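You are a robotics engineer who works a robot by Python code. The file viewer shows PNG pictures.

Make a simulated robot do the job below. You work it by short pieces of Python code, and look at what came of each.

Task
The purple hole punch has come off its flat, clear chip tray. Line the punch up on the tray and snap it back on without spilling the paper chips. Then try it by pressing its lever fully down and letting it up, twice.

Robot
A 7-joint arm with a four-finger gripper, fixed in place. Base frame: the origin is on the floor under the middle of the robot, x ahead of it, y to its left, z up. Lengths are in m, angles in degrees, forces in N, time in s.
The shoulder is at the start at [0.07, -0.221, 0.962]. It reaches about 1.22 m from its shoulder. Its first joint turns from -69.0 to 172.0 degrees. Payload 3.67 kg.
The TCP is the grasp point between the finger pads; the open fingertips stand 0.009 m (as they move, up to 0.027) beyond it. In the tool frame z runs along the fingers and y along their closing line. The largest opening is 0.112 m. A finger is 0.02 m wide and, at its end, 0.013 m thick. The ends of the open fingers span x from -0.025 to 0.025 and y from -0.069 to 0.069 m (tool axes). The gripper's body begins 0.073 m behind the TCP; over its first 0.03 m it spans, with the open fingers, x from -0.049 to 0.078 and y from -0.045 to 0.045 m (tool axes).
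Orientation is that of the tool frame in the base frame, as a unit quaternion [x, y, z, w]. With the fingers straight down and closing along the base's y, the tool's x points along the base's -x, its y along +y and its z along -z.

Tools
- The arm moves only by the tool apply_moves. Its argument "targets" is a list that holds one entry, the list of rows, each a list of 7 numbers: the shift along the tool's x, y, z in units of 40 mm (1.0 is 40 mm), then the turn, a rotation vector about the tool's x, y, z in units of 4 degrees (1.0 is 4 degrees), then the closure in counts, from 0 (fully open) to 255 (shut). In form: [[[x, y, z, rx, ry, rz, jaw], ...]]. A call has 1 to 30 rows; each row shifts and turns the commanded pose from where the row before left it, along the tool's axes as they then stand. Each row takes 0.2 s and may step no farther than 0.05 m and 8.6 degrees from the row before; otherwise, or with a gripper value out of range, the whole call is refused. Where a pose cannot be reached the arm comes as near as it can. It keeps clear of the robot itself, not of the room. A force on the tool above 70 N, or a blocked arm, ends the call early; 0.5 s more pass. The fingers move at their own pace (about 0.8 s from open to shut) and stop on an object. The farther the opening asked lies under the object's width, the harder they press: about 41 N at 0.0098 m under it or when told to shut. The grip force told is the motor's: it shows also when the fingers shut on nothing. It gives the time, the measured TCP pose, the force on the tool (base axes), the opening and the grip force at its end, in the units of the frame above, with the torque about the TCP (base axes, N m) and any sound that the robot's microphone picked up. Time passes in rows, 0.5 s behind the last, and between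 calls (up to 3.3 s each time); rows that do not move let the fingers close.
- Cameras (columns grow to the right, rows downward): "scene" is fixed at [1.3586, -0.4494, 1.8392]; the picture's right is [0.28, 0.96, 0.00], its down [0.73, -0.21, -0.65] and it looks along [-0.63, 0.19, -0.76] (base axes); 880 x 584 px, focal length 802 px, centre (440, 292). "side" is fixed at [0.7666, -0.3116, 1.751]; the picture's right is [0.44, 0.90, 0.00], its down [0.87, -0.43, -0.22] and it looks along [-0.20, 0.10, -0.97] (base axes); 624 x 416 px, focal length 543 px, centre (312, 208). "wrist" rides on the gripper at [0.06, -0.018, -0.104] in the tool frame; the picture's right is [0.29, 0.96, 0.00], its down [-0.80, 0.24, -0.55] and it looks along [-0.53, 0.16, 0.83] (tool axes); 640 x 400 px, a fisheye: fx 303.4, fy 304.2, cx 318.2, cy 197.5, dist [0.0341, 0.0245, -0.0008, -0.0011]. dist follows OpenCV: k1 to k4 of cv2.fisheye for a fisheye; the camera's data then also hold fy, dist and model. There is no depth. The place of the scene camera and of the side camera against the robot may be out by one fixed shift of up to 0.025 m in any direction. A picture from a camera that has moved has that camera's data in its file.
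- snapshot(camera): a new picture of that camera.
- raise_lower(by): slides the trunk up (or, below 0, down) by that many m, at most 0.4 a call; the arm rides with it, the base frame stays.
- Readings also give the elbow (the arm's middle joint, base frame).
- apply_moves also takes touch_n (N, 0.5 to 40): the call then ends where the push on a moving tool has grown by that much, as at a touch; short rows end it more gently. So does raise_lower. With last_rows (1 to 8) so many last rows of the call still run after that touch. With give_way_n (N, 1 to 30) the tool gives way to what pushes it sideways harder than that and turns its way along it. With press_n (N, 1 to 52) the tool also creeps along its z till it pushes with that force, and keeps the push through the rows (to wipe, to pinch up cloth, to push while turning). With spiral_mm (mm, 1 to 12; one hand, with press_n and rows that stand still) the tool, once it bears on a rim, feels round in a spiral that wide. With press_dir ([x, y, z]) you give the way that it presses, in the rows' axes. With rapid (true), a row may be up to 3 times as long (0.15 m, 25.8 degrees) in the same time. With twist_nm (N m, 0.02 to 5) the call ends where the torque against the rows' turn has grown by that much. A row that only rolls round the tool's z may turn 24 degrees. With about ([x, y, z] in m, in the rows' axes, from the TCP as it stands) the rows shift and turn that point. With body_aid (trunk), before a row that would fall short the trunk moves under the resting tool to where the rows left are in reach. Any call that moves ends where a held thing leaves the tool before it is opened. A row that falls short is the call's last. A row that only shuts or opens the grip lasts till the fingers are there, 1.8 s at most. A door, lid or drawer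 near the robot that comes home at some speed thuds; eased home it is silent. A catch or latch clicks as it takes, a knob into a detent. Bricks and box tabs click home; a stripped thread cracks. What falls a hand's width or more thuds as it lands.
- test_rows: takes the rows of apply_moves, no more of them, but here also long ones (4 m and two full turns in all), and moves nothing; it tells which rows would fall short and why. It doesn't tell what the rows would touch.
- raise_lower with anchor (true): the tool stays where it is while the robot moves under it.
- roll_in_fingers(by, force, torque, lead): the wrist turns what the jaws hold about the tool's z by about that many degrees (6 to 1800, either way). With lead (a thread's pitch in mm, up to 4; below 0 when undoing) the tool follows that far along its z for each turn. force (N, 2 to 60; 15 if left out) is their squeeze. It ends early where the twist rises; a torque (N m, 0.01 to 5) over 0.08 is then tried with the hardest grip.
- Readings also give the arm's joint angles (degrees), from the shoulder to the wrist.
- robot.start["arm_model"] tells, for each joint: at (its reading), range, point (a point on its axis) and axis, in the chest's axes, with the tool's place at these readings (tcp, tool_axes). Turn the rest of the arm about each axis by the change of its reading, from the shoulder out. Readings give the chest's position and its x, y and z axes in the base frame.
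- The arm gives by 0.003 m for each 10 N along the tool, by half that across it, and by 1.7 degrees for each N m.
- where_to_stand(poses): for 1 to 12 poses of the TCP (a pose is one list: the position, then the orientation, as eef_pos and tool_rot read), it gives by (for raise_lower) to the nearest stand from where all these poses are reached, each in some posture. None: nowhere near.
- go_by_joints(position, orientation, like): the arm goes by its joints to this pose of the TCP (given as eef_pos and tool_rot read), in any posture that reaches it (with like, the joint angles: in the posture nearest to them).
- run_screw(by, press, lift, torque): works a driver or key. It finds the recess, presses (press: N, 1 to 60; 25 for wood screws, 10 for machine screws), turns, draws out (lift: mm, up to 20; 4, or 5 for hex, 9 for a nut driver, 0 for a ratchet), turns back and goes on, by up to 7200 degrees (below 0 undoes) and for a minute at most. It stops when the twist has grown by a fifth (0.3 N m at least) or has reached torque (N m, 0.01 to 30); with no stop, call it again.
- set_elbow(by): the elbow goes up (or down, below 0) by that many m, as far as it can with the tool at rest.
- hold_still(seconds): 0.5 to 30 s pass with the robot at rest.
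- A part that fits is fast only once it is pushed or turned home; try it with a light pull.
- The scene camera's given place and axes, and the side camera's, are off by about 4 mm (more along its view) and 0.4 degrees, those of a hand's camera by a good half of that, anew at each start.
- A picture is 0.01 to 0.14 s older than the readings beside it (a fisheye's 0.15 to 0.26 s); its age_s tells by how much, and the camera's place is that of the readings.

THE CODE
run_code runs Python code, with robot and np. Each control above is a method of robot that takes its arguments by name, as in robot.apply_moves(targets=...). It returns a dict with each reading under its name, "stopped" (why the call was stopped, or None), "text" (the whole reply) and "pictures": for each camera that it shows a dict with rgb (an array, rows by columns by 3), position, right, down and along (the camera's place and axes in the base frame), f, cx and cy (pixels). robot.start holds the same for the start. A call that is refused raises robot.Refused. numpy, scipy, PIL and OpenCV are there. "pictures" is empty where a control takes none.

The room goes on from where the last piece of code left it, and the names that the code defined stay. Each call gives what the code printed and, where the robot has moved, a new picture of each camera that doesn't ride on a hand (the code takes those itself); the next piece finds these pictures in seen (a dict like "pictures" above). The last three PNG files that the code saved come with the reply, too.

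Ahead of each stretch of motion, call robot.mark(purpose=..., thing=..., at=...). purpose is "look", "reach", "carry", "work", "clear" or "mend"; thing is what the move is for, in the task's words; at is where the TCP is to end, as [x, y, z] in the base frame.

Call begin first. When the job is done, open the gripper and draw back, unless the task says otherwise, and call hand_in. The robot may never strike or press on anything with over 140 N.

Request:
begin()

```text
The code runs in /workdir/runs/start0.
t: 0.0
eef_pos: [0.7256, 0.1058, 1.0284]
tool_rot: [0.0, 1.0, 0.0, 0.0]
contact_force: [0.3, 0.2, 0.1]
torque: [-0.01, 0.05, -0.01]
grip_width: 0.112
finger_force: 0.0
joint angles: [155.0, -13.1, 22.6, 84.9, 1.6, -67.1, 25.2]
elbow: [0.3136, -0.089, 1.403]
trunk travel left (down, up): [-0.41, 0.43]
chest position: [-0.0006, -0.0008, 0.9616]
chest axes: [[1.0, 0.0, -0.0002], [0.0, 1.0, 0.0001], [0.0002, -0.0001, 1.0]]
at 0 s; pictures: scene, side
```

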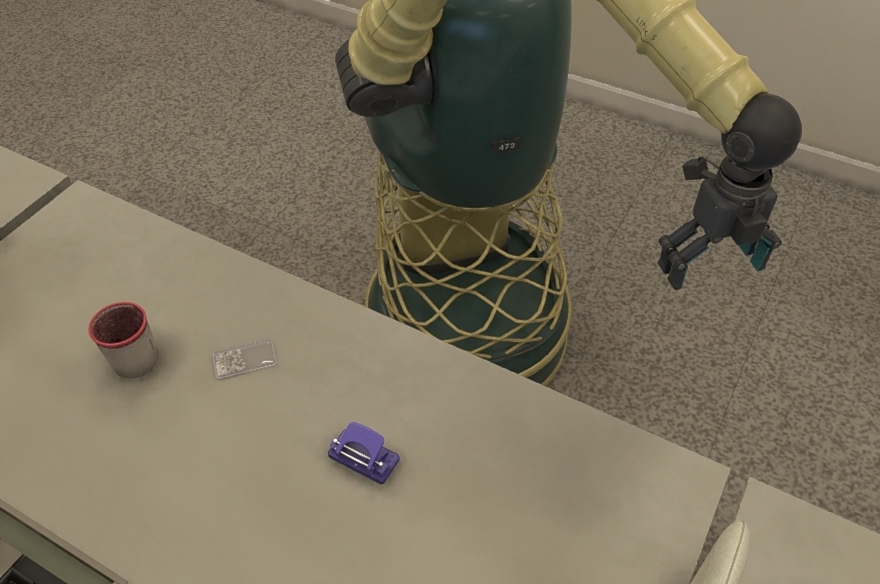

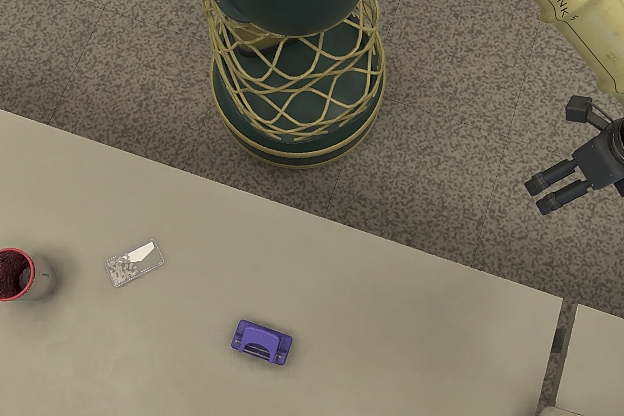

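```python
import cv2, json
from PIL import Image
print({k:(v if k!='pictures' else None) for k,v in robot.start.items()})
P=robot.start['pictures']
for k,v in P.items():
    print(k,{a:b for a,b in v.items() if a!='rgb'})
def crop(p,box,s,name):
    im=Image.fromarray(p['rgb'] if isinstance(p,dict) else p).crop(box)
    im=im.resize((im.width*s,im.height*s),Image.BICUBIC); im.save(name); return im
a=crop(P['scene'],(315,405,415,495),8,'a.png')
b=crop(P['side'],(213,297,313,387),8,'b.png')
c=crop(P['scene'],(195,315,295,405),8,'c.png')
d=crop(P['side'],(85,217,185,307),8,'d.png')
o=Image.new('RGB',(1600,720));o.paste(a,(0,0));o.paste(b,(800,0));o.save('p.png')
o=Image.new('RGB',(1600,720));o.paste(c,(0,0));o.paste(d,(800,0));o.save('t.png')
w=robot.snapshot(camera='wrist')
print(w.keys())
wp=w['pictures']['wrist']
print({a:b for a,b in wp.items() if a!='rgb'})
Image.fromarray(wp['rgb']).save('w.png')
```

```text
{'stopped': None, 'text': 't: 0.0\neef_pos: [0.7256, 0.1058, 1.0284]\ntool_rot: [0.0, 1.0, 0.0, 0.0]\ncontact_force: [0.3, 0.2, 0.1]\ntorque: [-0.01, 0.05, -0.01]\ngrip_width: 0.112\nfinger_force: 0.0\njoint angles: [155.0, -13.1, 22.6, 84.9, 1.6, -67.1, 25.2]\nelbow: [0.3136, -0.089, 1.403]\ntrunk travel left (down, up): [-0.41, 0.43]\nchest position: [-0.0006, -0.0008, 0.9616]\nchest axes: [[1.0, 0.0, -0.0002], [0.0, 1.0, 0.0001], [0.0002, -0.0001, 1.0]]', 't': 0.0, 'eef_pos': [0.7256, 0.1058, 1.0284], 'tool_rot': [0.0, 1.0, 0.0, 0.0], 'contact_force': [0.3, 0.2, 0.1], 'torque': [-0.01, 0.05, -0.01], 'grip_width': 0.112, 'finger_force': 0.0, 'joint angles': [155.0, -13.1, 22.6, 84.9, 1.6, -67.1, 25.2], 'elbow': [0.3136, -0.089, 1.403], 'trunk travel left (down, up)': [-0.41, 0.43], 'chest position': [-0.0006, -0.0008, 0.9616], 'chest axes': [[1.0, 0.0, -0.0002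], [0.0, 1.0, 0.0001], [0.0002, -0.0001, 1.0]], 'pictures': None, 'arm_model': {'at': [154.98, -13.05, 22.62, 84.91, 1.64, -67.1, 25.25], 'range': [[-66.0, 170.0], [-23.0, 147.0], [-147.0, 147.0], [2.0, 144.0], [-164.0, 164.0], [-115.0, 115.0], [-172.0, 172.0]], 'point': [[0.0698, -0.1361, 0.0001], [0.0698, -0.2214, 0.0001], [0.1341, -0.1861, 0.1378], [0.3133, -0.0902, 0.442], [0.4537, -0.0228, 0.4159], [0.7256, 0.1055, 0.289], [0.7256, 0.1055, 0.234]], 'axis': [[0.0, -1.0, 0.0001], [0.9062, 0.0, -0.4228], [0.4119, 0.2259, 0.8828], [-0.4367, 0.8992, -0.0264], [0.8331, 0.3932, -0.3889], [0.4268, -0.9044, 0.0], [0.0001, 0.0001, -1.0]], 'slides': [False, False, False, False, False, False, False], 'tcp': [0.7256, 0.1056, 0.0675], 'tool_axes': [[-1.0, -0.0003, -0.0001], [-0.0003, 1.0, 0.0001], [0.0001, 0.0001, -1.0]]}}
scene {'position': array([ 1.3586, -0.4494,  1.8392]), 'right': array([0.2829, 0.9591, 0.    ]), 'down': array([ 0.7253, -0.214 , -0.6543]), 'along': array([-0.6276,  0.1851, -0.7562]), 'f': 802.3, 'cx': 440.0, 'cy': 292.0, 'age_s': 0.045}
wrist {'position': array([0.6668, 0.0869, 1.1329]), 'right': array([-0.2888,  0.9574,  0.001 ]), 'down': array([0.7972, 0.2398, 0.5541]), 'along': array([ 0.5302,  0.1609, -0.8325]), 'f': 303.4, 'cx': 318.2, 'cy': 197.5, 'fy': 304.2, 'dist': array([ 0.0341,  0.0245, -0.0008, -0.0011]), 'model': 'fisheye', 'age_s': 0.199}
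side {'position': array([ 0.7666, -0.3116,  1.751 ]), 'right': array([0.441 , 0.8975, 0.    ]), 'down': array([ 0.8749, -0.4299, -0.2232]), 'along': array([-0.2003,  0.0984, -0.9748]), 'f': 543.4, 'cx': 312.0, 'cy': 208.0, 'age_s': 0.048}
dict_keys(['stopped', 'text', 'taken', 'pictures'])
{'position': array([0.6668, 0.0869, 1.1329]), 'right': array([-0.2888,  0.9574,  0.001 ]), 'down': array([0.7972, 0.2398, 0.5541]), 'along': array([ 0.5302,  0.1609, -0.8325]), 'f': 303.4, 'cx': 318.2, 'cy': 197.5, 'fy': 304.2, 'dist': array([ 0.0341,  0.0245, -0.0008, -0.0011]), 'model': 'fisheye', 'age_s': 0.199}
at 0 s; pictures: p.png, t.png, w.png
```

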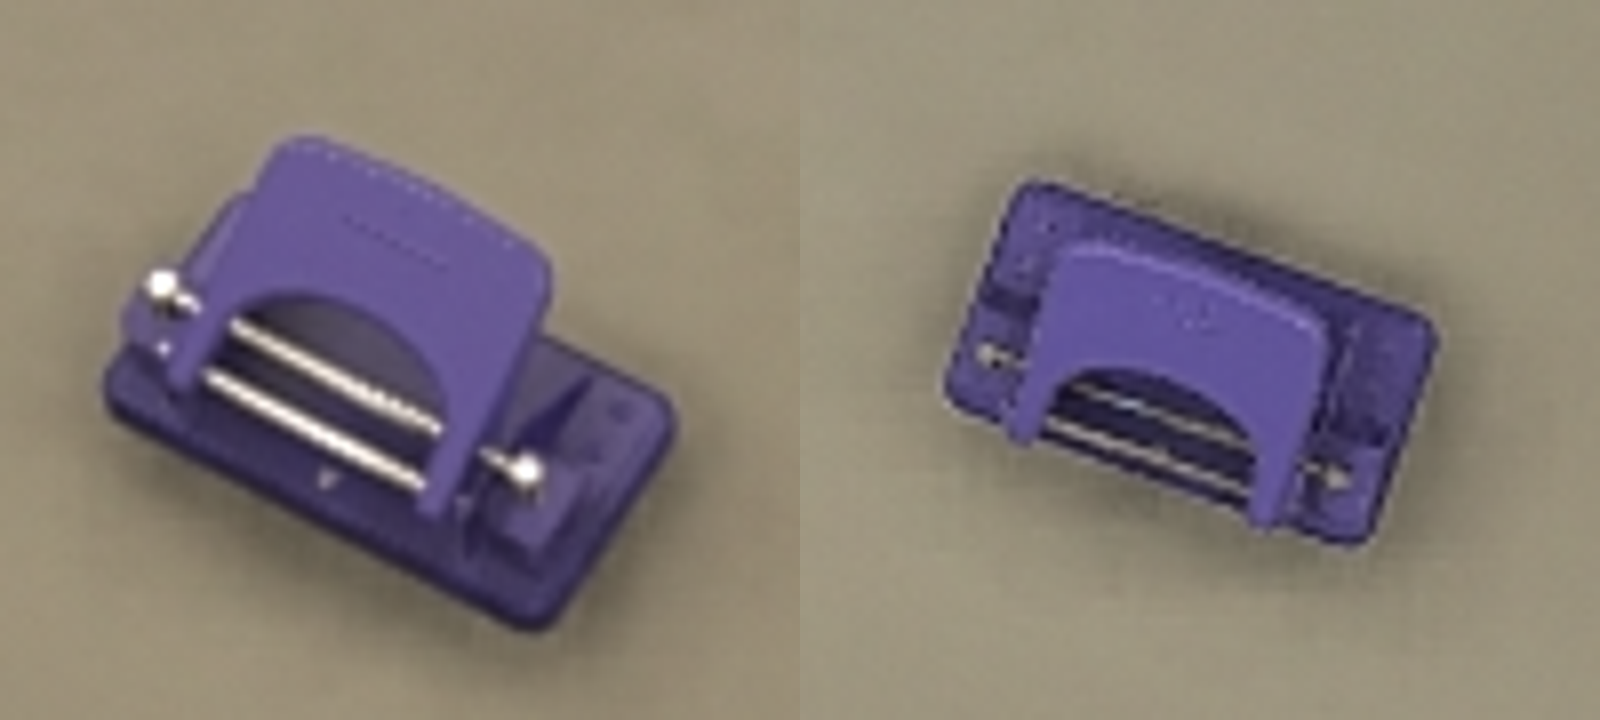

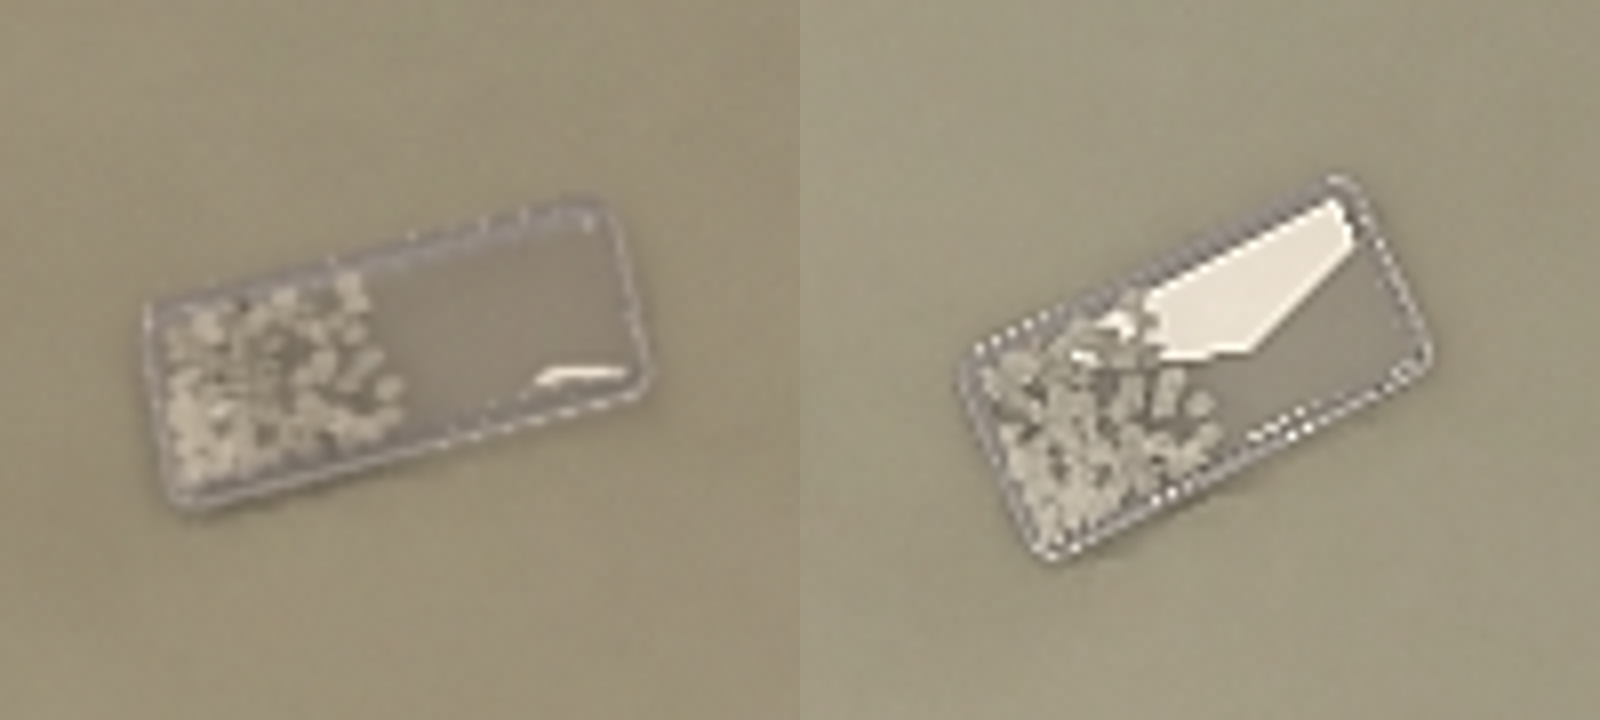

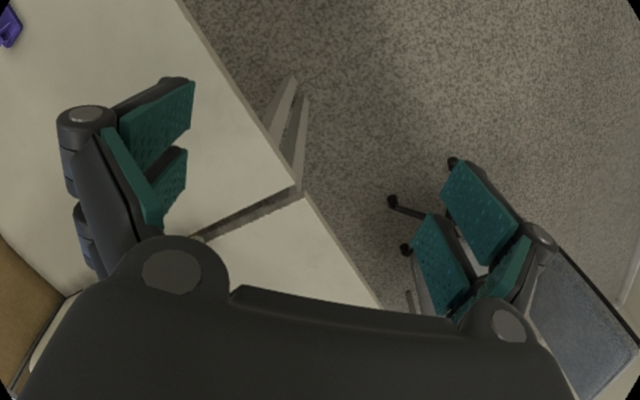

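```python
from scipy.spatial.transform import Rotation as Rot
from scipy.optimize import least_squares
np.set_printoptions(precision=4,suppress=True,linewidth=150)
def ray(p,uv):
    u,v=uv
    if p.get('model')=='fisheye':
        K=np.array([[p['f'],0,p['cx']],[0,p['fy'],p['cy']],[0,0,1.]])
        x,y=cv2.fisheye.undistortPoints(np.array([[[u,v]]],float),K,np.array(p['dist'],float))[0,0]
    else:
        x,y=(u-p['cx'])/p['f'],(v-p['cy'])/p['f']
    d=x*p['right']+y*p['down']+p['along']
    return np.array(p['position']),d/np.linalg.norm(d)
def proj(p,X):
    X=np.atleast_2d(X)-p['position']
    c=np.stack([X@p['right'],X@p['down'],X@p['along']],1)
    if p.get('model')=='fisheye':
        r=np.hypot(c[:,0],c[:,1]); th=np.arctan2(r,c[:,2]); k=p['dist']
        td=th*(1+k[0]*th**2+k[1]*th**4+k[2]*th**6+k[3]*th**8)
        s=td/np.maximum(r,1e-12)
        return np.stack([p['cx']+p['f']*s*c[:,0],p['cy']+p['fy']*s*c[:,1]],1)
    return np.stack([p['cx']+p['f']*c[:,0]/c[:,2],p['cy']+p['f']*c[:,1]/c[:,2]],1)
def tri(*obs):
    A=np.zeros((3,3));b=np.zeros(3);rs=[]
    for p,uv in obs:
        o,d=ray(p,uv);M=np.eye(3)-np.outer(d,d);A+=M;b+=M@o;rs.append((o,M))
    X=np.linalg.solve(A,b)
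    return X,[round(float(np.linalg.norm(M@(X-o))),4) for o,M in rs]
def onz(p,uv,z):
    o,d=ray(p,uv);return o+d*(z-o[2])/d[2]
def cp(box,s,x,y): return (box[0]+x/s-0.5,box[1]+y/s-0.5)
S,D=P['scene'],P['side']
for n,a,b in [('trayA',(140,300),(950,360)),('trayB',(605,190),(1345,165)),('trayC',(660,400),(1440,370)),('trayD',(175,515),(1045,570))]:
    print(n,tri((S,cp((195,315),8,*a)),(D,cp((85,217),8,b[0]-800,b[1]))))
for n,a,b in [('baseNL',(95,400),(938,402)),('baseNR',(540,632),(1368,555)),('baseFR',(685,405),(1445,322)),('ballL',(162,287),(988,353)),('ballR',(526,470),(1338,477)),('levFL',(290,135),(1065,243)),('levFR',(550,255),(1328,320)),('armL',(180,385),(1020,437)),('armR',(432,515),(1265,522))]:
    print(n,tri((S,cp((315,405),8,*a)),(D,cp((213,297),8,b[0]-800,b[1]))))
print('table corner',tri((S,(729,468)),(D,(562,298))))
print('table corner2',tri((S,(749,478)),(D,(578,304))))
print(proj(S,[0.7256,0.1058,1.0284]),proj(D,[0.7256,0.1058,1.0284]))
a=crop(S,(640,130,800,300),5,'a.png');b=crop(D,(504,80,624,230),6,'b.png')
```

```text
trayA (array([ 0.4898, -0.5907,  0.7722]), [0.0044, 0.0044])
trayB (array([ 0.4869, -0.4942,  0.7699]), [0.0043, 0.0043])
trayC (array([ 0.5388, -0.4929,  0.7636]), [0.0055, 0.0055])
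trayD (array([ 0.5418, -0.5904,  0.7664]), [0.0045, 0.0045])
baseNL (array([ 0.7262, -0.4473,  0.7632]), [0.0053, 0.0053])
baseNR (array([ 0.7969, -0.3773,  0.7626]), [0.0044, 0.0044])
baseFR (array([ 0.7598, -0.3403,  0.7639]), [0.0047, 0.0047])
ballL (array([ 0.7226, -0.4303,  0.7904]), [0.0047, 0.0047])
ballR (array([ 0.7789, -0.3741,  0.7899]), [0.0045, 0.0045])
levFL (array([ 0.7106, -0.4026,  0.8122]), [0.0058, 0.0058])
levFR (array([ 0.7489, -0.361 ,  0.8108]), [0.0044, 0.0044])
armL (array([ 0.7415, -0.4315,  0.7866]), [0.005, 0.005])
armR (array([ 0.7805, -0.3924,  0.7855]), [0.0045, 0.0045])
table corner (array([0.9141, 0.1307, 0.7481]), [0.0057, 0.0057])
table corner2 (array([0.9365, 0.1522, 0.7459]), [0.0057, 0.0057])
[[694.7206 257.8217]] [[569.0623 169.0466]]
at 0 s; pictures: a.png, b.png
```

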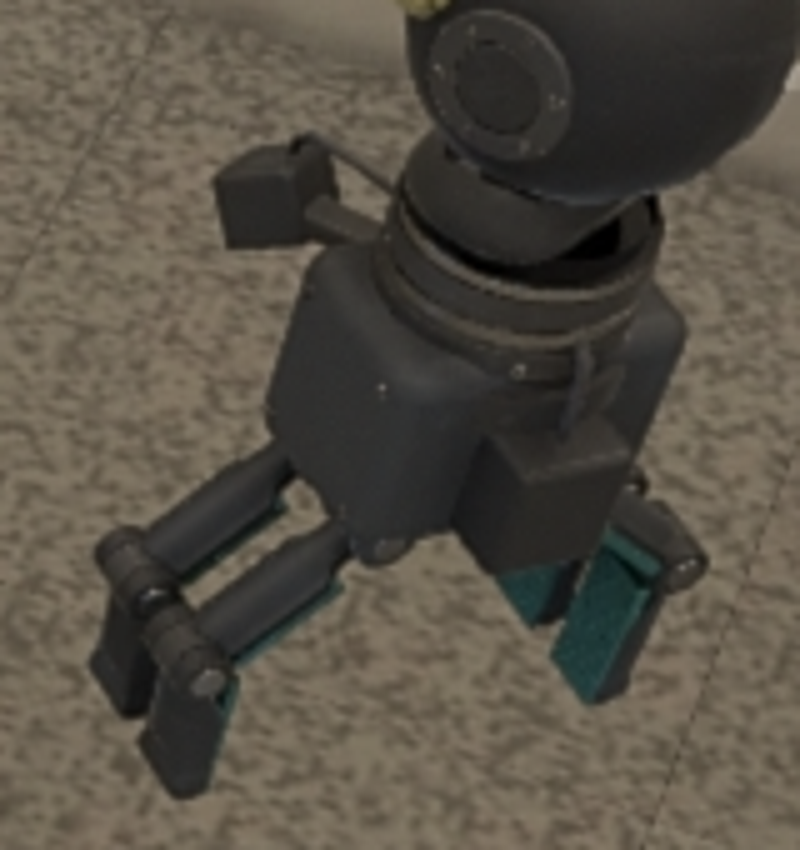

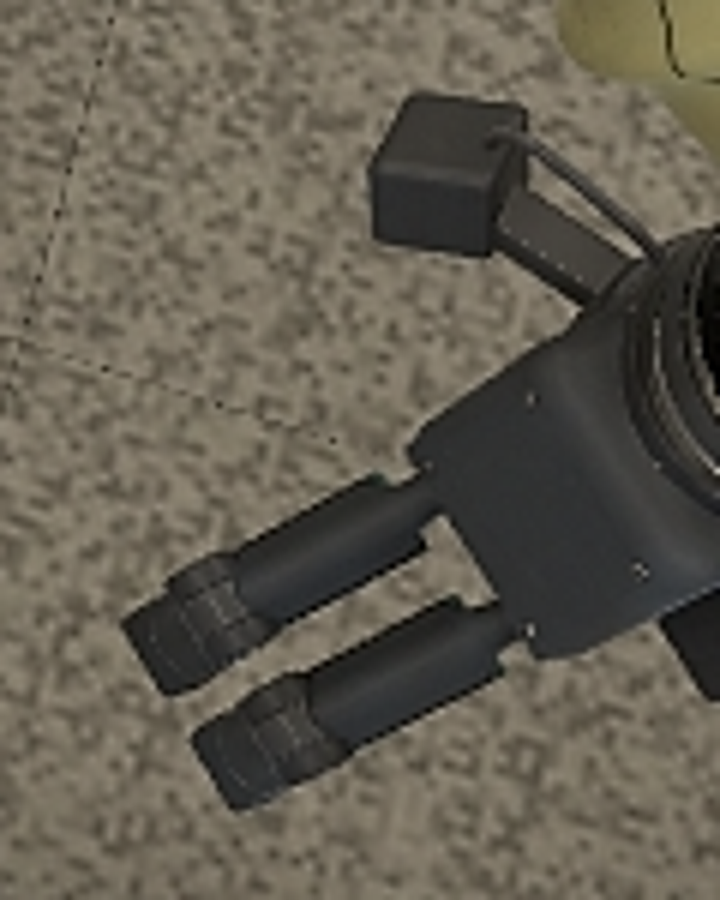

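```python
bs=(640,130);bd=(504,80)
for X,a,b in [([0.7006,0.0368,1.0194],(90,662),(122,625)),([0.7506,0.0368,1.0194],(178,798),(240,812))]:
    T=tri((S,cp(bs,5,*a)),(D,cp(bd,6,*b)));print(T,np.array(X)-T[0])
    print(proj(S,X),cp(bs,5,*a),proj(D,X),cp(bd,6,*b))
print(proj(S,[0.7506,0.1618,1.0194]),cp(bs,5,588,703))
def avg(cam,n=8):
    ps=[robot.snapshot(camera=cam)['pictures'][cam] for i in range(n)]
    p=dict(ps[-1]);p['rgb']=np.mean([q['rgb'] for q in ps],0).round().astype(np.uint8)
    print(cam,'noise',np.std([q['rgb'].astype(float) for q in ps],0).mean())
    return p
S0=avg('scene');D0=avg('side');W0=avg('wrist')
crop(W0,(0,0,400,330),3,'w.png')
print(tri((S,(729,468)),(W0,(303,196))),tri((D,(562,298)),(W0,(303,196))))
print(tri((S,(729,468)),(W0,(295,185))),tri((D,(562,298)),(W0,(295,185))))
```

```text
(array([0.7167, 0.0471, 1.0254]), [0.0065, 0.0065]) [-0.0161 -0.0103 -0.006 ]
[[640.1777 259.9198]] (657.5, 261.9) [[514.5843 176.4051]] (523.8333333333334, 183.66666666666669)
(array([0.7665, 0.0494, 1.0225]), [0.0061, 0.0061]) [-0.0159 -0.0126 -0.0031]
[[656.3297 285.6536]] (675.1, 289.1) [[533.2492 207.6508]] (543.5, 214.83333333333334)
[[738.1318 266.5313]] (757.1, 270.1)
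scene noise 0.7145367653219041
side noise 0.7339727097972006
wrist noise 4.161727129916034
(array([0.9147, 0.1374, 0.7492]), [0.0009, 0.0009]) (array([0.9174, 0.1345, 0.7389]), [0.0061, 0.0061])
(array([0.9093, 0.1307, 0.7423]), [0.0092, 0.0092]) (array([0.9121, 0.1264, 0.7348]), [0.0044, 0.0044])
at 0 s; pictures: w.png
```

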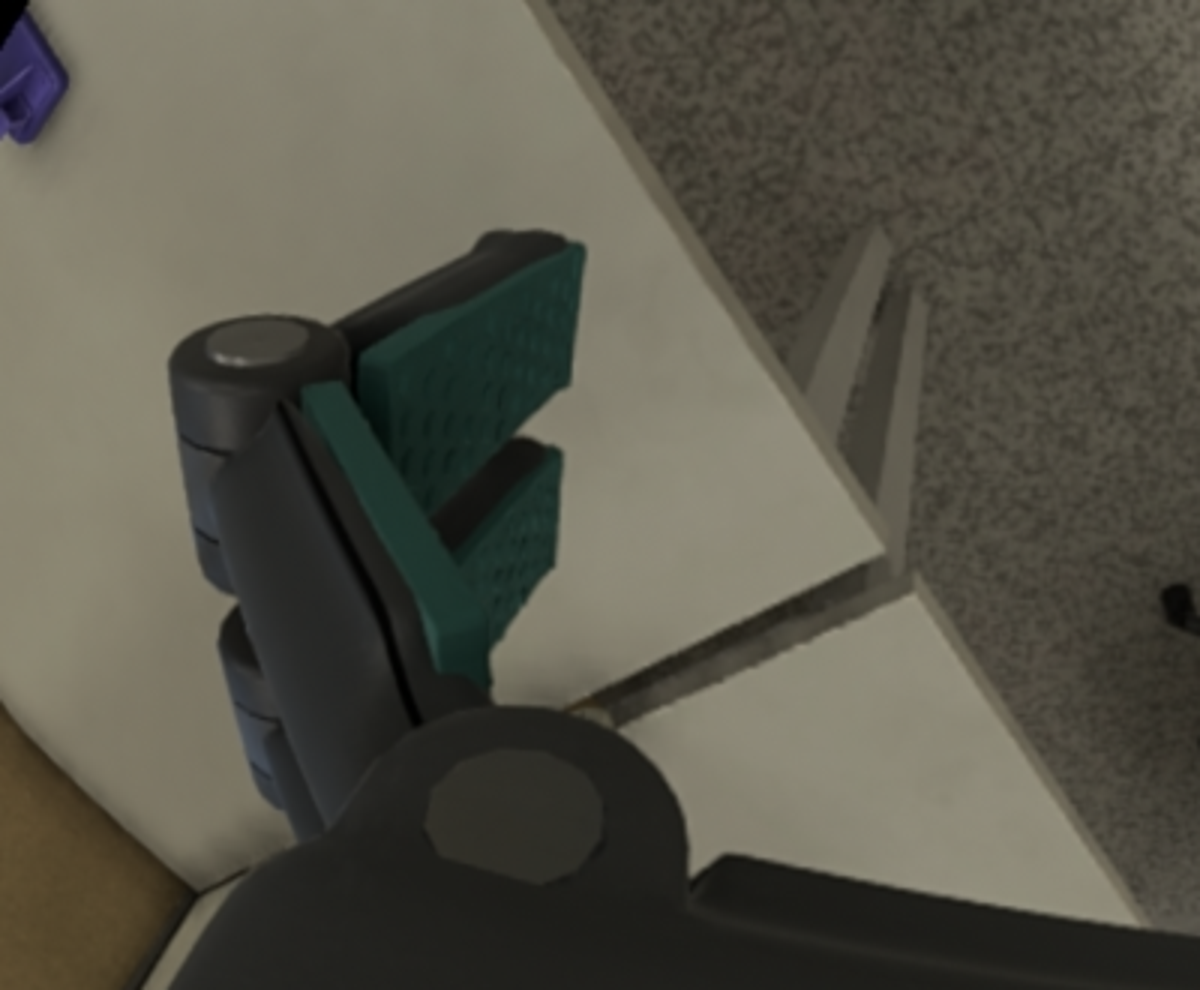

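```python
offS=-0.0253*S['right']-0.004*S['down']; offD=-0.0136*D['right']-0.010*D['down']
print(offS,offD)
def fix(p,off):
    q=dict(p);q['position']=np.array(p['position'])+off;return q
S1,D1=fix(S0,offS),fix(D0,offD)
for n,a,b in [('trayA',(140,300),(950,360)),('trayB',(605,190),(1345,165)),('trayC',(660,400),(1440,370)),('trayD',(175,515),(1045,570))]:
    print(n,tri((S1,cp((195,315),8,*a)),(D1,cp((85,217),8,b[0]-800,b[1]))))
for n,a,b in [('baseNL',(95,400),(938,402)),('baseNR',(540,632),(1368,555)),('baseFR',(685,405),(1445,322)),('ballL',(162,287),(988,353)),('ballR',(526,470),(1338,477)),('levFL',(290,135),(1065,243)),('levFR',(550,255),(1328,320)),('armL',(180,385),(1020,437)),('armR',(432,515),(1265,522))]:
    print(n,tri((S1,cp((315,405),8,*a)),(D1,cp((213,297),8,b[0]-800,b[1]))))
print(tri((S1,(729,468)),(D1,(562,298)),(W0,(294.7,183.5))))
print(tri((S1,(749,478)),(D1,(578,304)),(W0,(304.5,197.5))))
a=crop(S0,(320,410,410,490),10,'a.png')
b=crop(D0,(223,307,303,377),11,'b.png')
c=crop(S0,(205,325,285,395),10,'c.png')
d=crop(D0,(95,227,175,297),10,'d.png')
o=Image.new('RGB',(1780,800));o.paste(a,(0,0));o.paste(b,(900,0));o.save('p.png')
o=Image.new('RGB',(1600,700));o.paste(c,(0,0));o.paste(d,(800,0));o.save('t.png')
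import os
for f in 'abcd': os.remove(f+'.png')
def Rdown(yaw): return Rot.from_euler('z',yaw,degrees=True)*Rot.from_quat([0,1,0,0])
poses=[[0.745,-0.41,0.77]+list(Rdown(-45).as_quat()),[0.745,-0.41,0.9]+list(Rdown(-45).as_quat()),[0.5,-0.555,0.77]+list(Rdown(2).as_quat()),[0.5,-0.555,0.9]+list(Rdown(2).as_quat())]
print(robot.where_to_stand(poses=[[float(x) for x in p] for p in poses])['text'])
print('cup',tri((S1,(118,325)),(D1,(9,274))))
```

```text
[-0.0101 -0.0234  0.0026] [-0.0147 -0.0079  0.0022]
trayA (array([ 0.4671, -0.6106,  0.755 ]), [0.002, 0.002])
trayB (array([ 0.4646, -0.5121,  0.7536]), [0.0024, 0.0024])
trayC (array([ 0.5177, -0.5107,  0.7477]), [0.0012, 0.0012])
trayD (array([ 0.5204, -0.6101,  0.7498]), [0.002, 0.002])
baseNL (array([ 0.709 , -0.4641,  0.7495]), [0.0015, 0.0015])
baseNR (array([ 0.7809, -0.393 ,  0.75  ]), [0.0025, 0.0025])
baseFR (array([ 0.7432, -0.3555,  0.7515]), [0.0023, 0.0023])
ballL (array([ 0.7053, -0.4468,  0.7772]), [0.0022, 0.0022])
ballR (array([ 0.7626, -0.3897,  0.7776]), [0.0024, 0.0024])
levFL (array([ 0.6931, -0.4187,  0.7993]), [0.0011, 0.0011])
levFR (array([ 0.7321, -0.3764,  0.7987]), [0.0025, 0.0025])
armL (array([ 0.7246, -0.448 ,  0.7735]), [0.0018, 0.0018])
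armR (array([ 0.7642, -0.4083,  0.773 ]), [0.0024, 0.0024])
(array([0.9002, 0.1201, 0.742 ]), [0.0015, 0.001, 0.0017])
(array([0.9226, 0.1418, 0.7392]), [0.0012, 0.0008, 0.0011])
by: 0.0
cup (array([ 0.4406, -0.7368,  0.8399]), [0.003, 0.003])
at 0 s; pictures: scene, side, p.png, t.png
```

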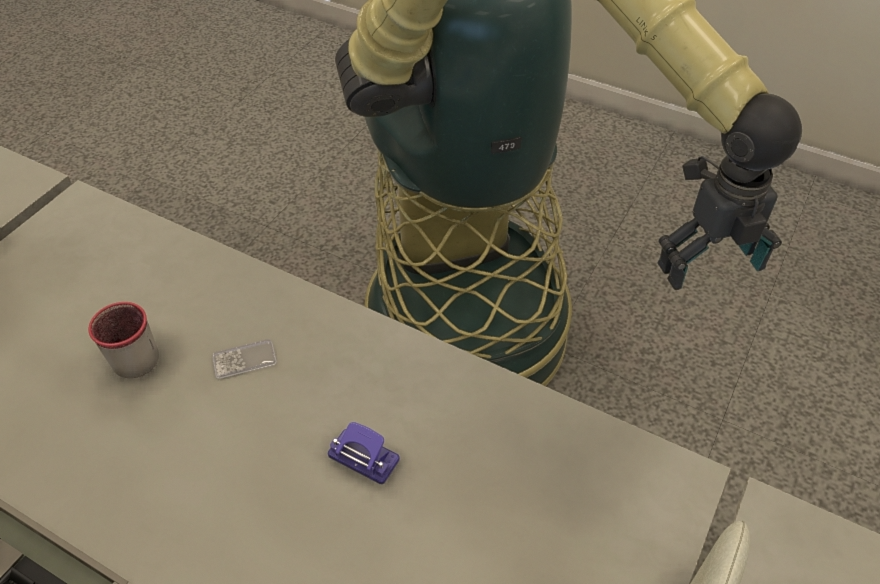

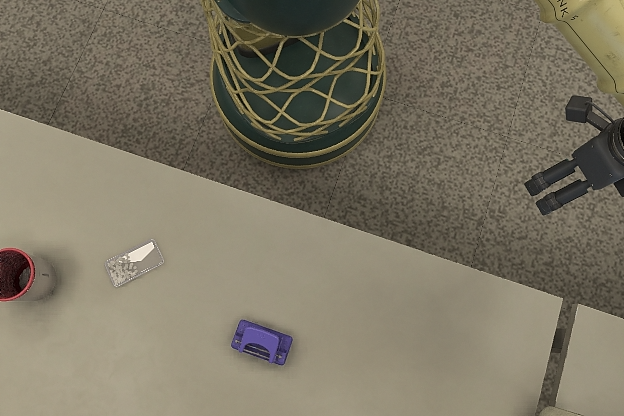

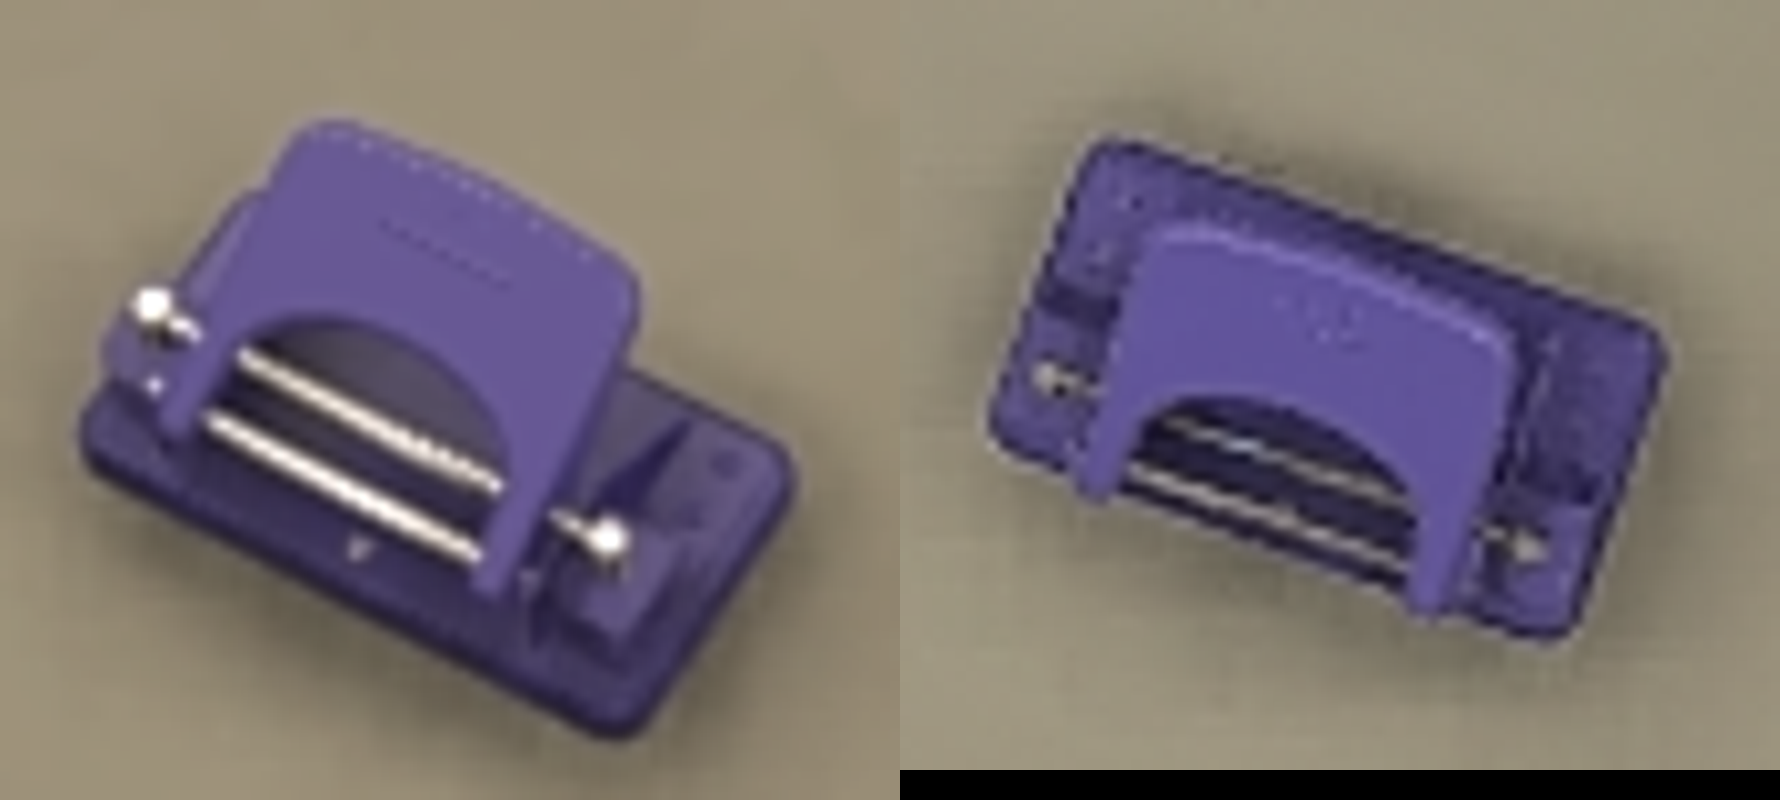

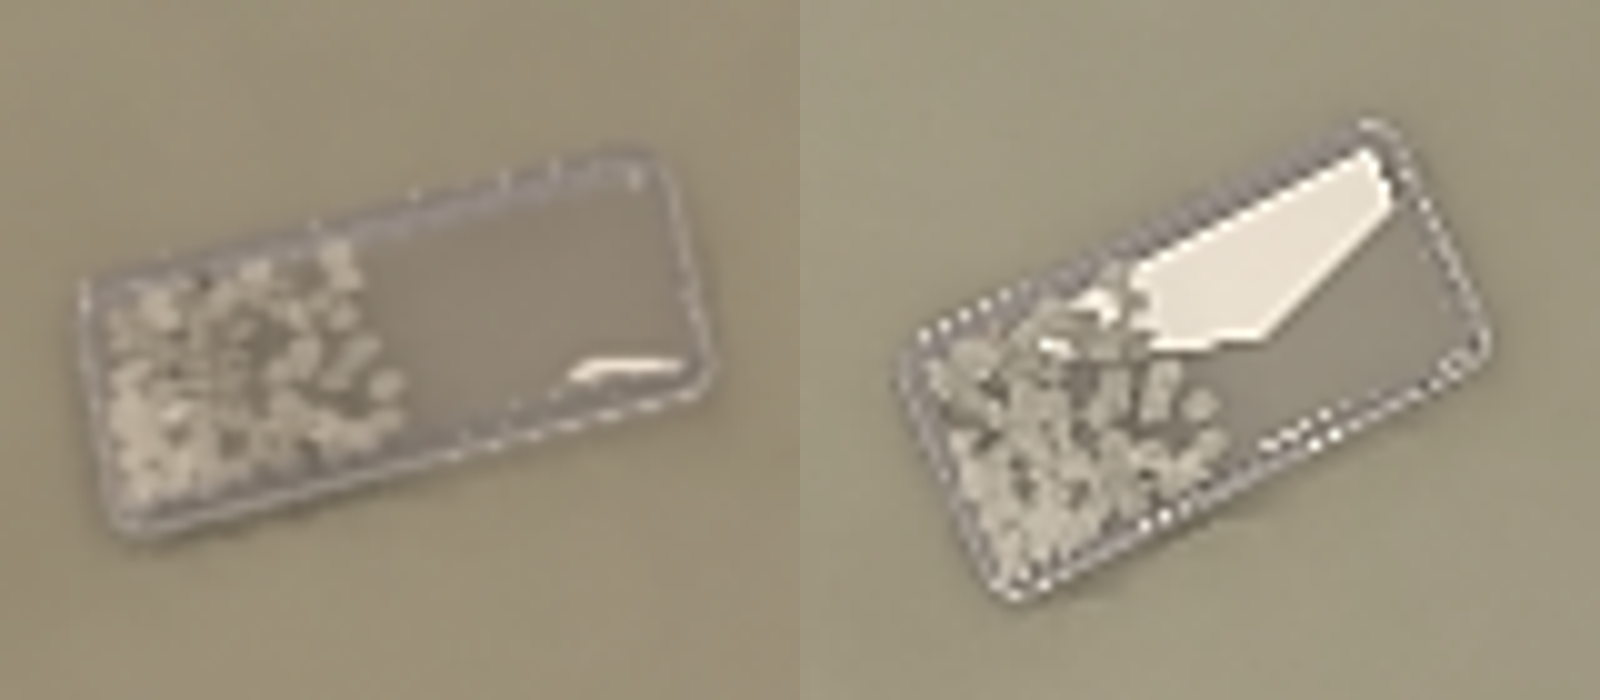

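```python
cur={'p':np.array(robot.start['eef_pos']),'R':Rot.from_quat(robot.start['tool_rot']),'jaw':0}
def rows_for(poses,p0=None,R0=None):
    p=cur['p'] if p0 is None else p0;R=cur['R'] if R0 is None else R0;rows=[]
    for q,Q,j in poses:
        rows.append([float(x) for x in list(R.inv().apply(q-p)/0.04)+list((R.inv()*Q).as_rotvec(degrees=True)/4)+[j]]);p,R=q,Q
    return rows
def show(r):
    print({k:r.get(k) for k in ['stopped','t','eef_pos','contact_force','torque','grip_width','finger_force']})
    print(' euler',(Rot.from_quat(r['tool_rot'])*Rot.from_quat([0,1,0,0]).inv()).as_euler('zyx',degrees=True))
def run(poses,full=False,**kw):
    global last
    r=robot.apply_moves(targets=[rows_for(poses)],**kw);last=r
    cur['p'],cur['R'],cur['jaw']=poses[-1]
    if r['stopped'] or full: print(r['text'])
    else: show(r)
    return r
def ease(t): return t*t*(3-2*t)
def line(p,R=None,jaw=None,n=8,ctrl=None,e=ease):
    p=np.array(p,float);R=cur['R'] if R is None else R;jaw=cur['jaw'] if jaw is None else jaw
    dv=(cur['R'].inv()*R).as_rotvec();out=[]
    pts=[cur['p']]+[np.array(c,float) for c in (ctrl or [])]+[p]
    for i in range(1,n+1):
        s=e(i/n);q=list(pts)
        while len(q)>1:q=[a*(1-s)+b*s for a,b in zip(q,q[1:])]
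        out.append((q[0],cur['R']*Rot.from_rotvec(dv*s),jaw))
    return out
def wshot(n=6):
    p=avg('wrist',n);p['tcp']=np.array(last['eef_pos']);p['R']=Rot.from_quat(last['tool_rot']);return p
path=line([0.726,-0.31,0.885],Rdown(-38),n=14)
print(robot.test_rows(targets=[rows_for(path+[(np.array([0.726,-0.41,0.85]),Rdown(-45),0),(np.array([0.726,-0.41,0.75]),Rdown(-45),0),(np.array([0.726,-0.41,0.85]),Rdown(-45),0),(np.array([0.492,-0.561,0.83]),Rdown(2),0),(np.array([0.492,-0.561,0.75]),Rdown(2),0)])])['text'])
robot.mark(purpose='reach',thing='purple hole punch',at=[0.726,-0.41,0.752])
r=run(path);W1=wshot()
r=run(line([0.726,-0.41,0.84],Rdown(-45),n=6));W2=wshot()
crop(W1,(0,0,640,400),2,'w1.png');crop(W2,(0,0,640,400),2,'w2.png')
```

```text
every row is in reach
{'stopped': None, 't': 3.3, 'eef_pos': [0.7271, -0.3123, 0.8853], 'contact_force': [-0.1, 0.3, 0.8], 'torque': [0.04, 0.02, -0.01], 'grip_width': 0.112, 'finger_force': 0.0}
 euler [-38.1741  -0.2915   0.1416]
wrist noise 2.333698701037456
{'stopped': None, 't': 5.1, 'eef_pos': [0.7275, -0.4095, 0.8399], 'contact_force': [1.4, 0.4, -0.8], 'torque': [-0.02, 0.01, 0.03], 'grip_width': 0.112, 'finger_force': 0.1}
 euler [-45.0283   0.1058   0.0439]
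wrist noise 1.7440291915166897
at 5 s; pictures: scene, side, w1.png, w2.png
```

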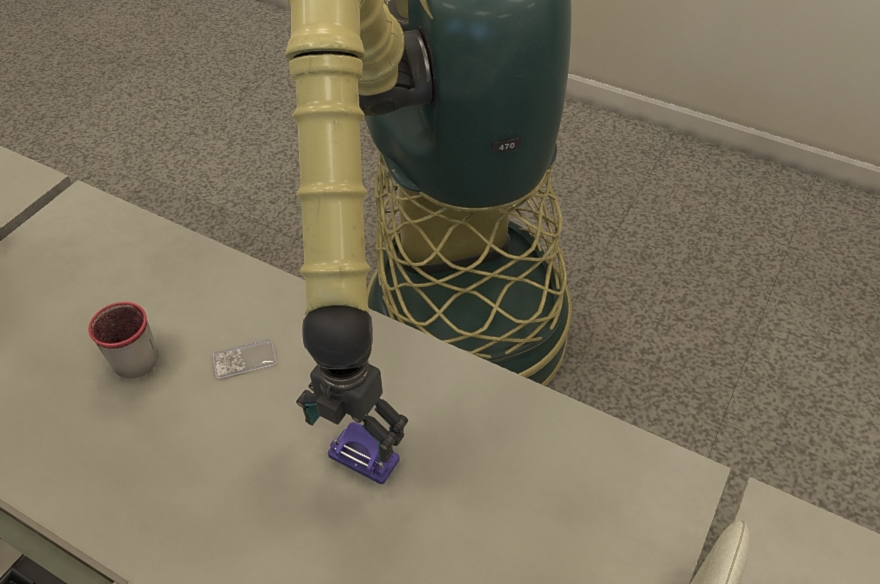

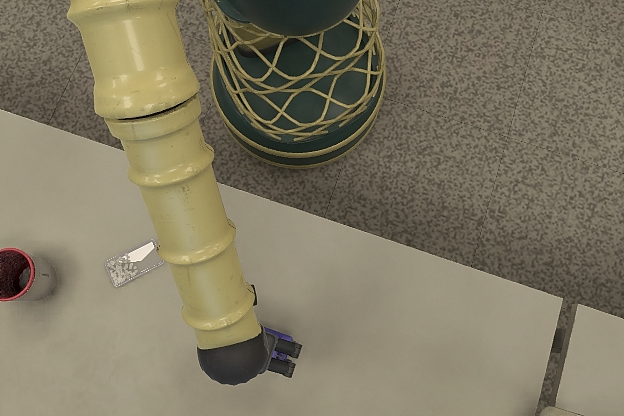

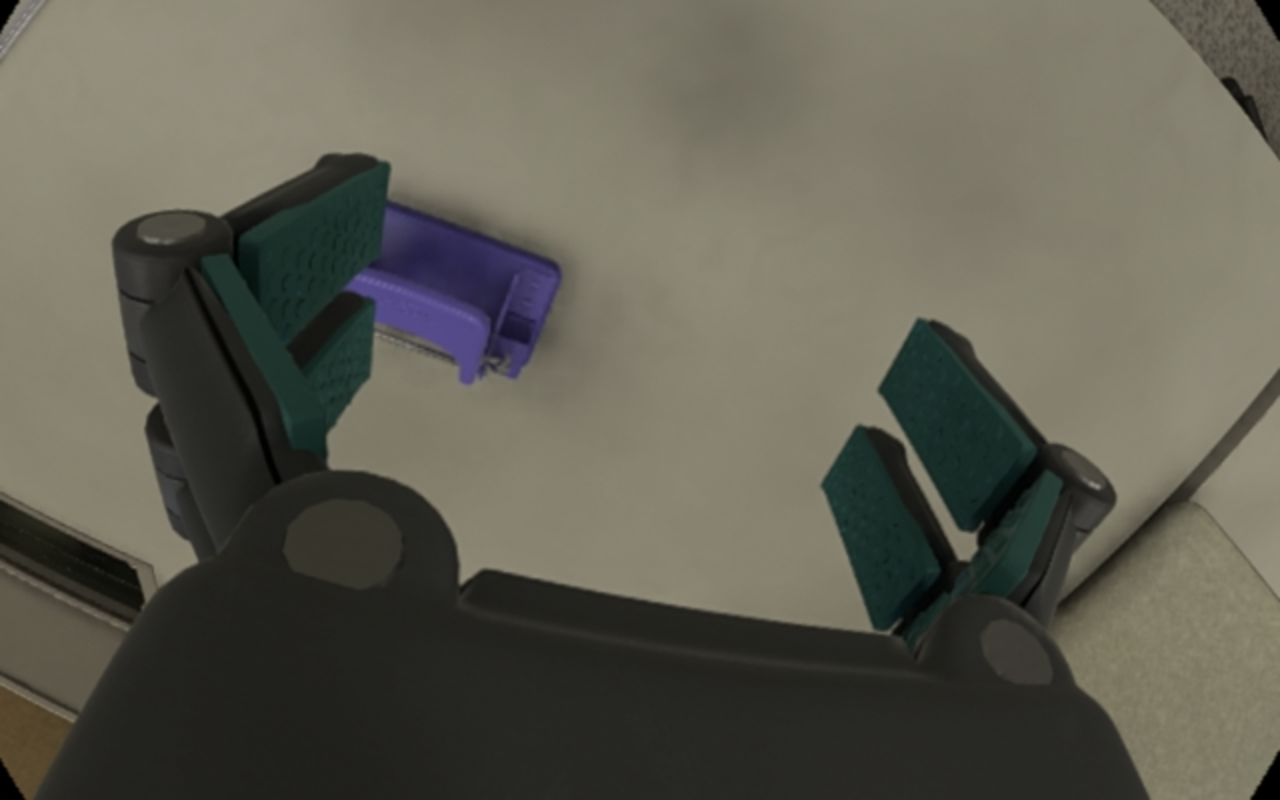

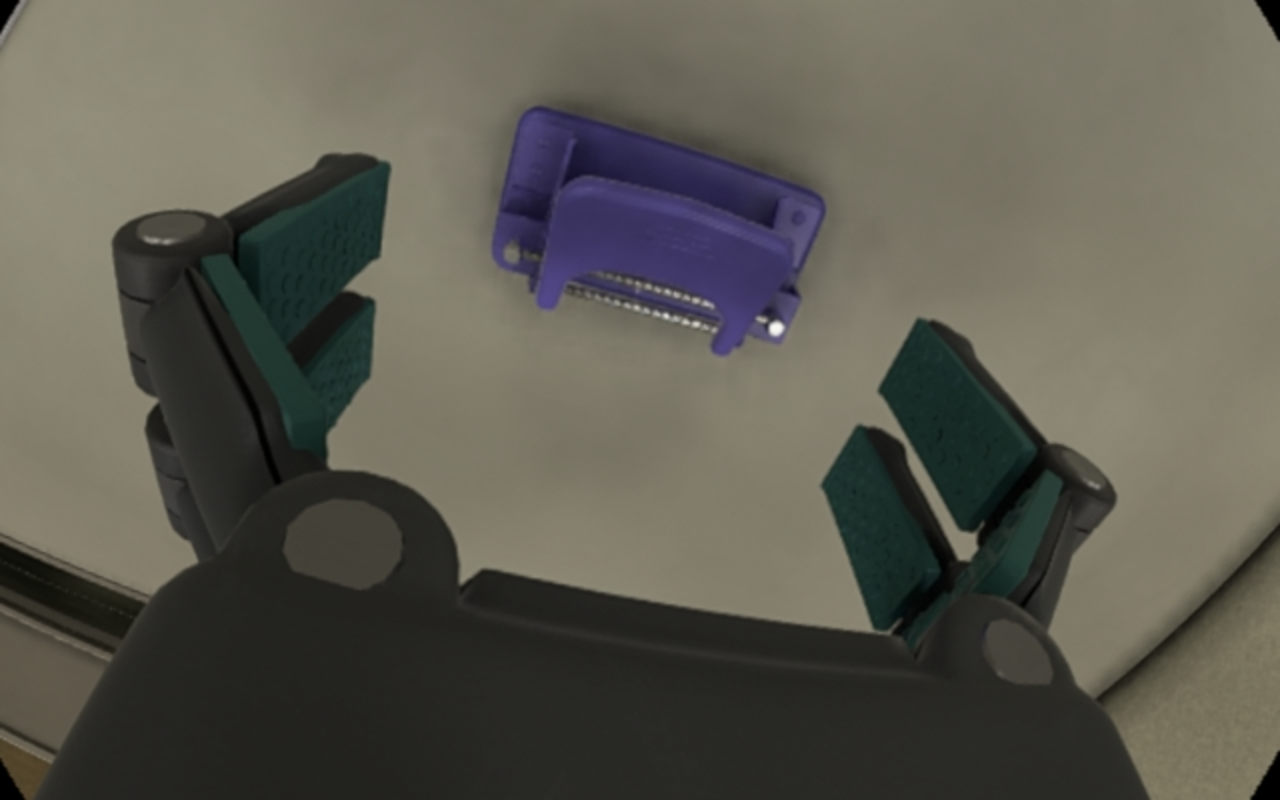

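```python
W2=wshot(10)
print(robot.snapshot(camera='wrist')['text'])
def tool_cam(p):
    R=p['R'].inv();q=dict(p);q['position']=R.apply(p['position']-p['tcp'])
    for k in ['right','down','along']:q[k]=R.apply(p[k])
    return q
for w in (W1,W2):
    T=tool_cam(w);print(T['position'],T['right'],T['down'],T['along'])
pads=[([0.025,-0.056,0.009],(390,163)),([0.005,-0.056,0.009],(381,256)),([-0.005,-0.056,0.009],(375,301)),([-0.025,-0.056,0.009],(370,376)),([0.025,0.056,0.009],(919,319)),([0.005,0.056,0.009],(878,390)),([-0.005,0.056,0.009],(858,426)),([-0.025,0.056,0.009],(821,487))]
for X,uv in pads: print(X,proj(T,X),cp((0,0),2,*uv),onz(T,cp((0,0),2,*uv),0.009))
crop(W2,(235,40,425,190),8,'w2.png');crop(W1,(165,85,305,205),8,'w1.png')
def rect(p,c,yaw,z,half=(0.07,0.05),s=10000,grid=True):
    # picture right = tool y, picture up = tool x (for Rdown(yaw))
    R=Rdown(yaw);ex,ey=R.apply([1,0,0]),R.apply([0,1,0])
    w,h=int(2*half[0]*s),int(2*half[1]*s)
    u,v=np.meshgrid((np.arange(w)-w/2)/s,(np.arange(h)-h/2)/s)
    X=np.array([c[0],c[1],z])+u[...,None]*ey-v[...,None]*ex
    m=proj(p,X.reshape(-1,3)).reshape(h,w,2).astype(np.float32)
    im=cv2.remap(p['rgb'],m[...,0],m[...,1],cv2.INTER_CUBIC)
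    im=np.clip(im*1.4,0,255).astype(np.uint8)
    if grid:
        for a in np.arange(-0.2,0.2,0.01):
            for b in np.arange(-0.2,0.2,0.01):
                cv2.circle(im,(int(round(w/2+a*s)),int(round(h/2+b*s))),2,(255,0,0) if abs(a)<1e-4 or abs(b)<1e-4 else (255,255,0),-1)
    return im
Image.fromarray(rect(W2,(0.726,-0.41),-45,0.746)).save('r.png')
```

```text
wrist noise 4.732482243752939
taken
[ 0.0618 -0.0176 -0.1033] [ 0.2905  0.9569 -0.0002] [-0.7972  0.2419 -0.5532] [-0.5293  0.1609  0.8331]
[ 0.0599 -0.019  -0.1048] [ 0.2873  0.9579 -0.    ] [-0.7992  0.2398 -0.5513] [-0.528   0.1584  0.8343]
[0.025, -0.056, 0.009] [[200.7565  84.4577]] (194.5, 81.0) [ 0.0258 -0.0588  0.009 ]
[0.005, -0.056, 0.009] [[194.875  130.6852]] (190.0, 127.5) [ 0.0059 -0.0583  0.009 ]
[-0.005, -0.056, 0.009] [[192.7555 151.7229]] (187.0, 150.0) [-0.0049 -0.0587  0.009 ]
[-0.025, -0.056, 0.009] [[189.8221 189.5227]] (184.5, 187.5) [-0.0247 -0.0587  0.009 ]
[0.025, 0.056, 0.009] [[457.7977 159.4039]] (459.0, 159.0) [0.0254 0.0565 0.009 ]
[0.005, 0.056, 0.009] [[437.6407 195.7166]] (438.5, 194.5) [0.0057 0.0561 0.009 ]
[-0.005, 0.056, 0.009] [[428.0087 212.3201]] (428.5, 212.5) [-0.005   0.0563  0.009 ]
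[-0.025, 0.056, 0.009] [[409.8909 242.3587]] (410.0, 243.0) [-0.0254  0.0563  0.009 ]
at 5 s; pictures: w2.png, w1.png, r.png
```

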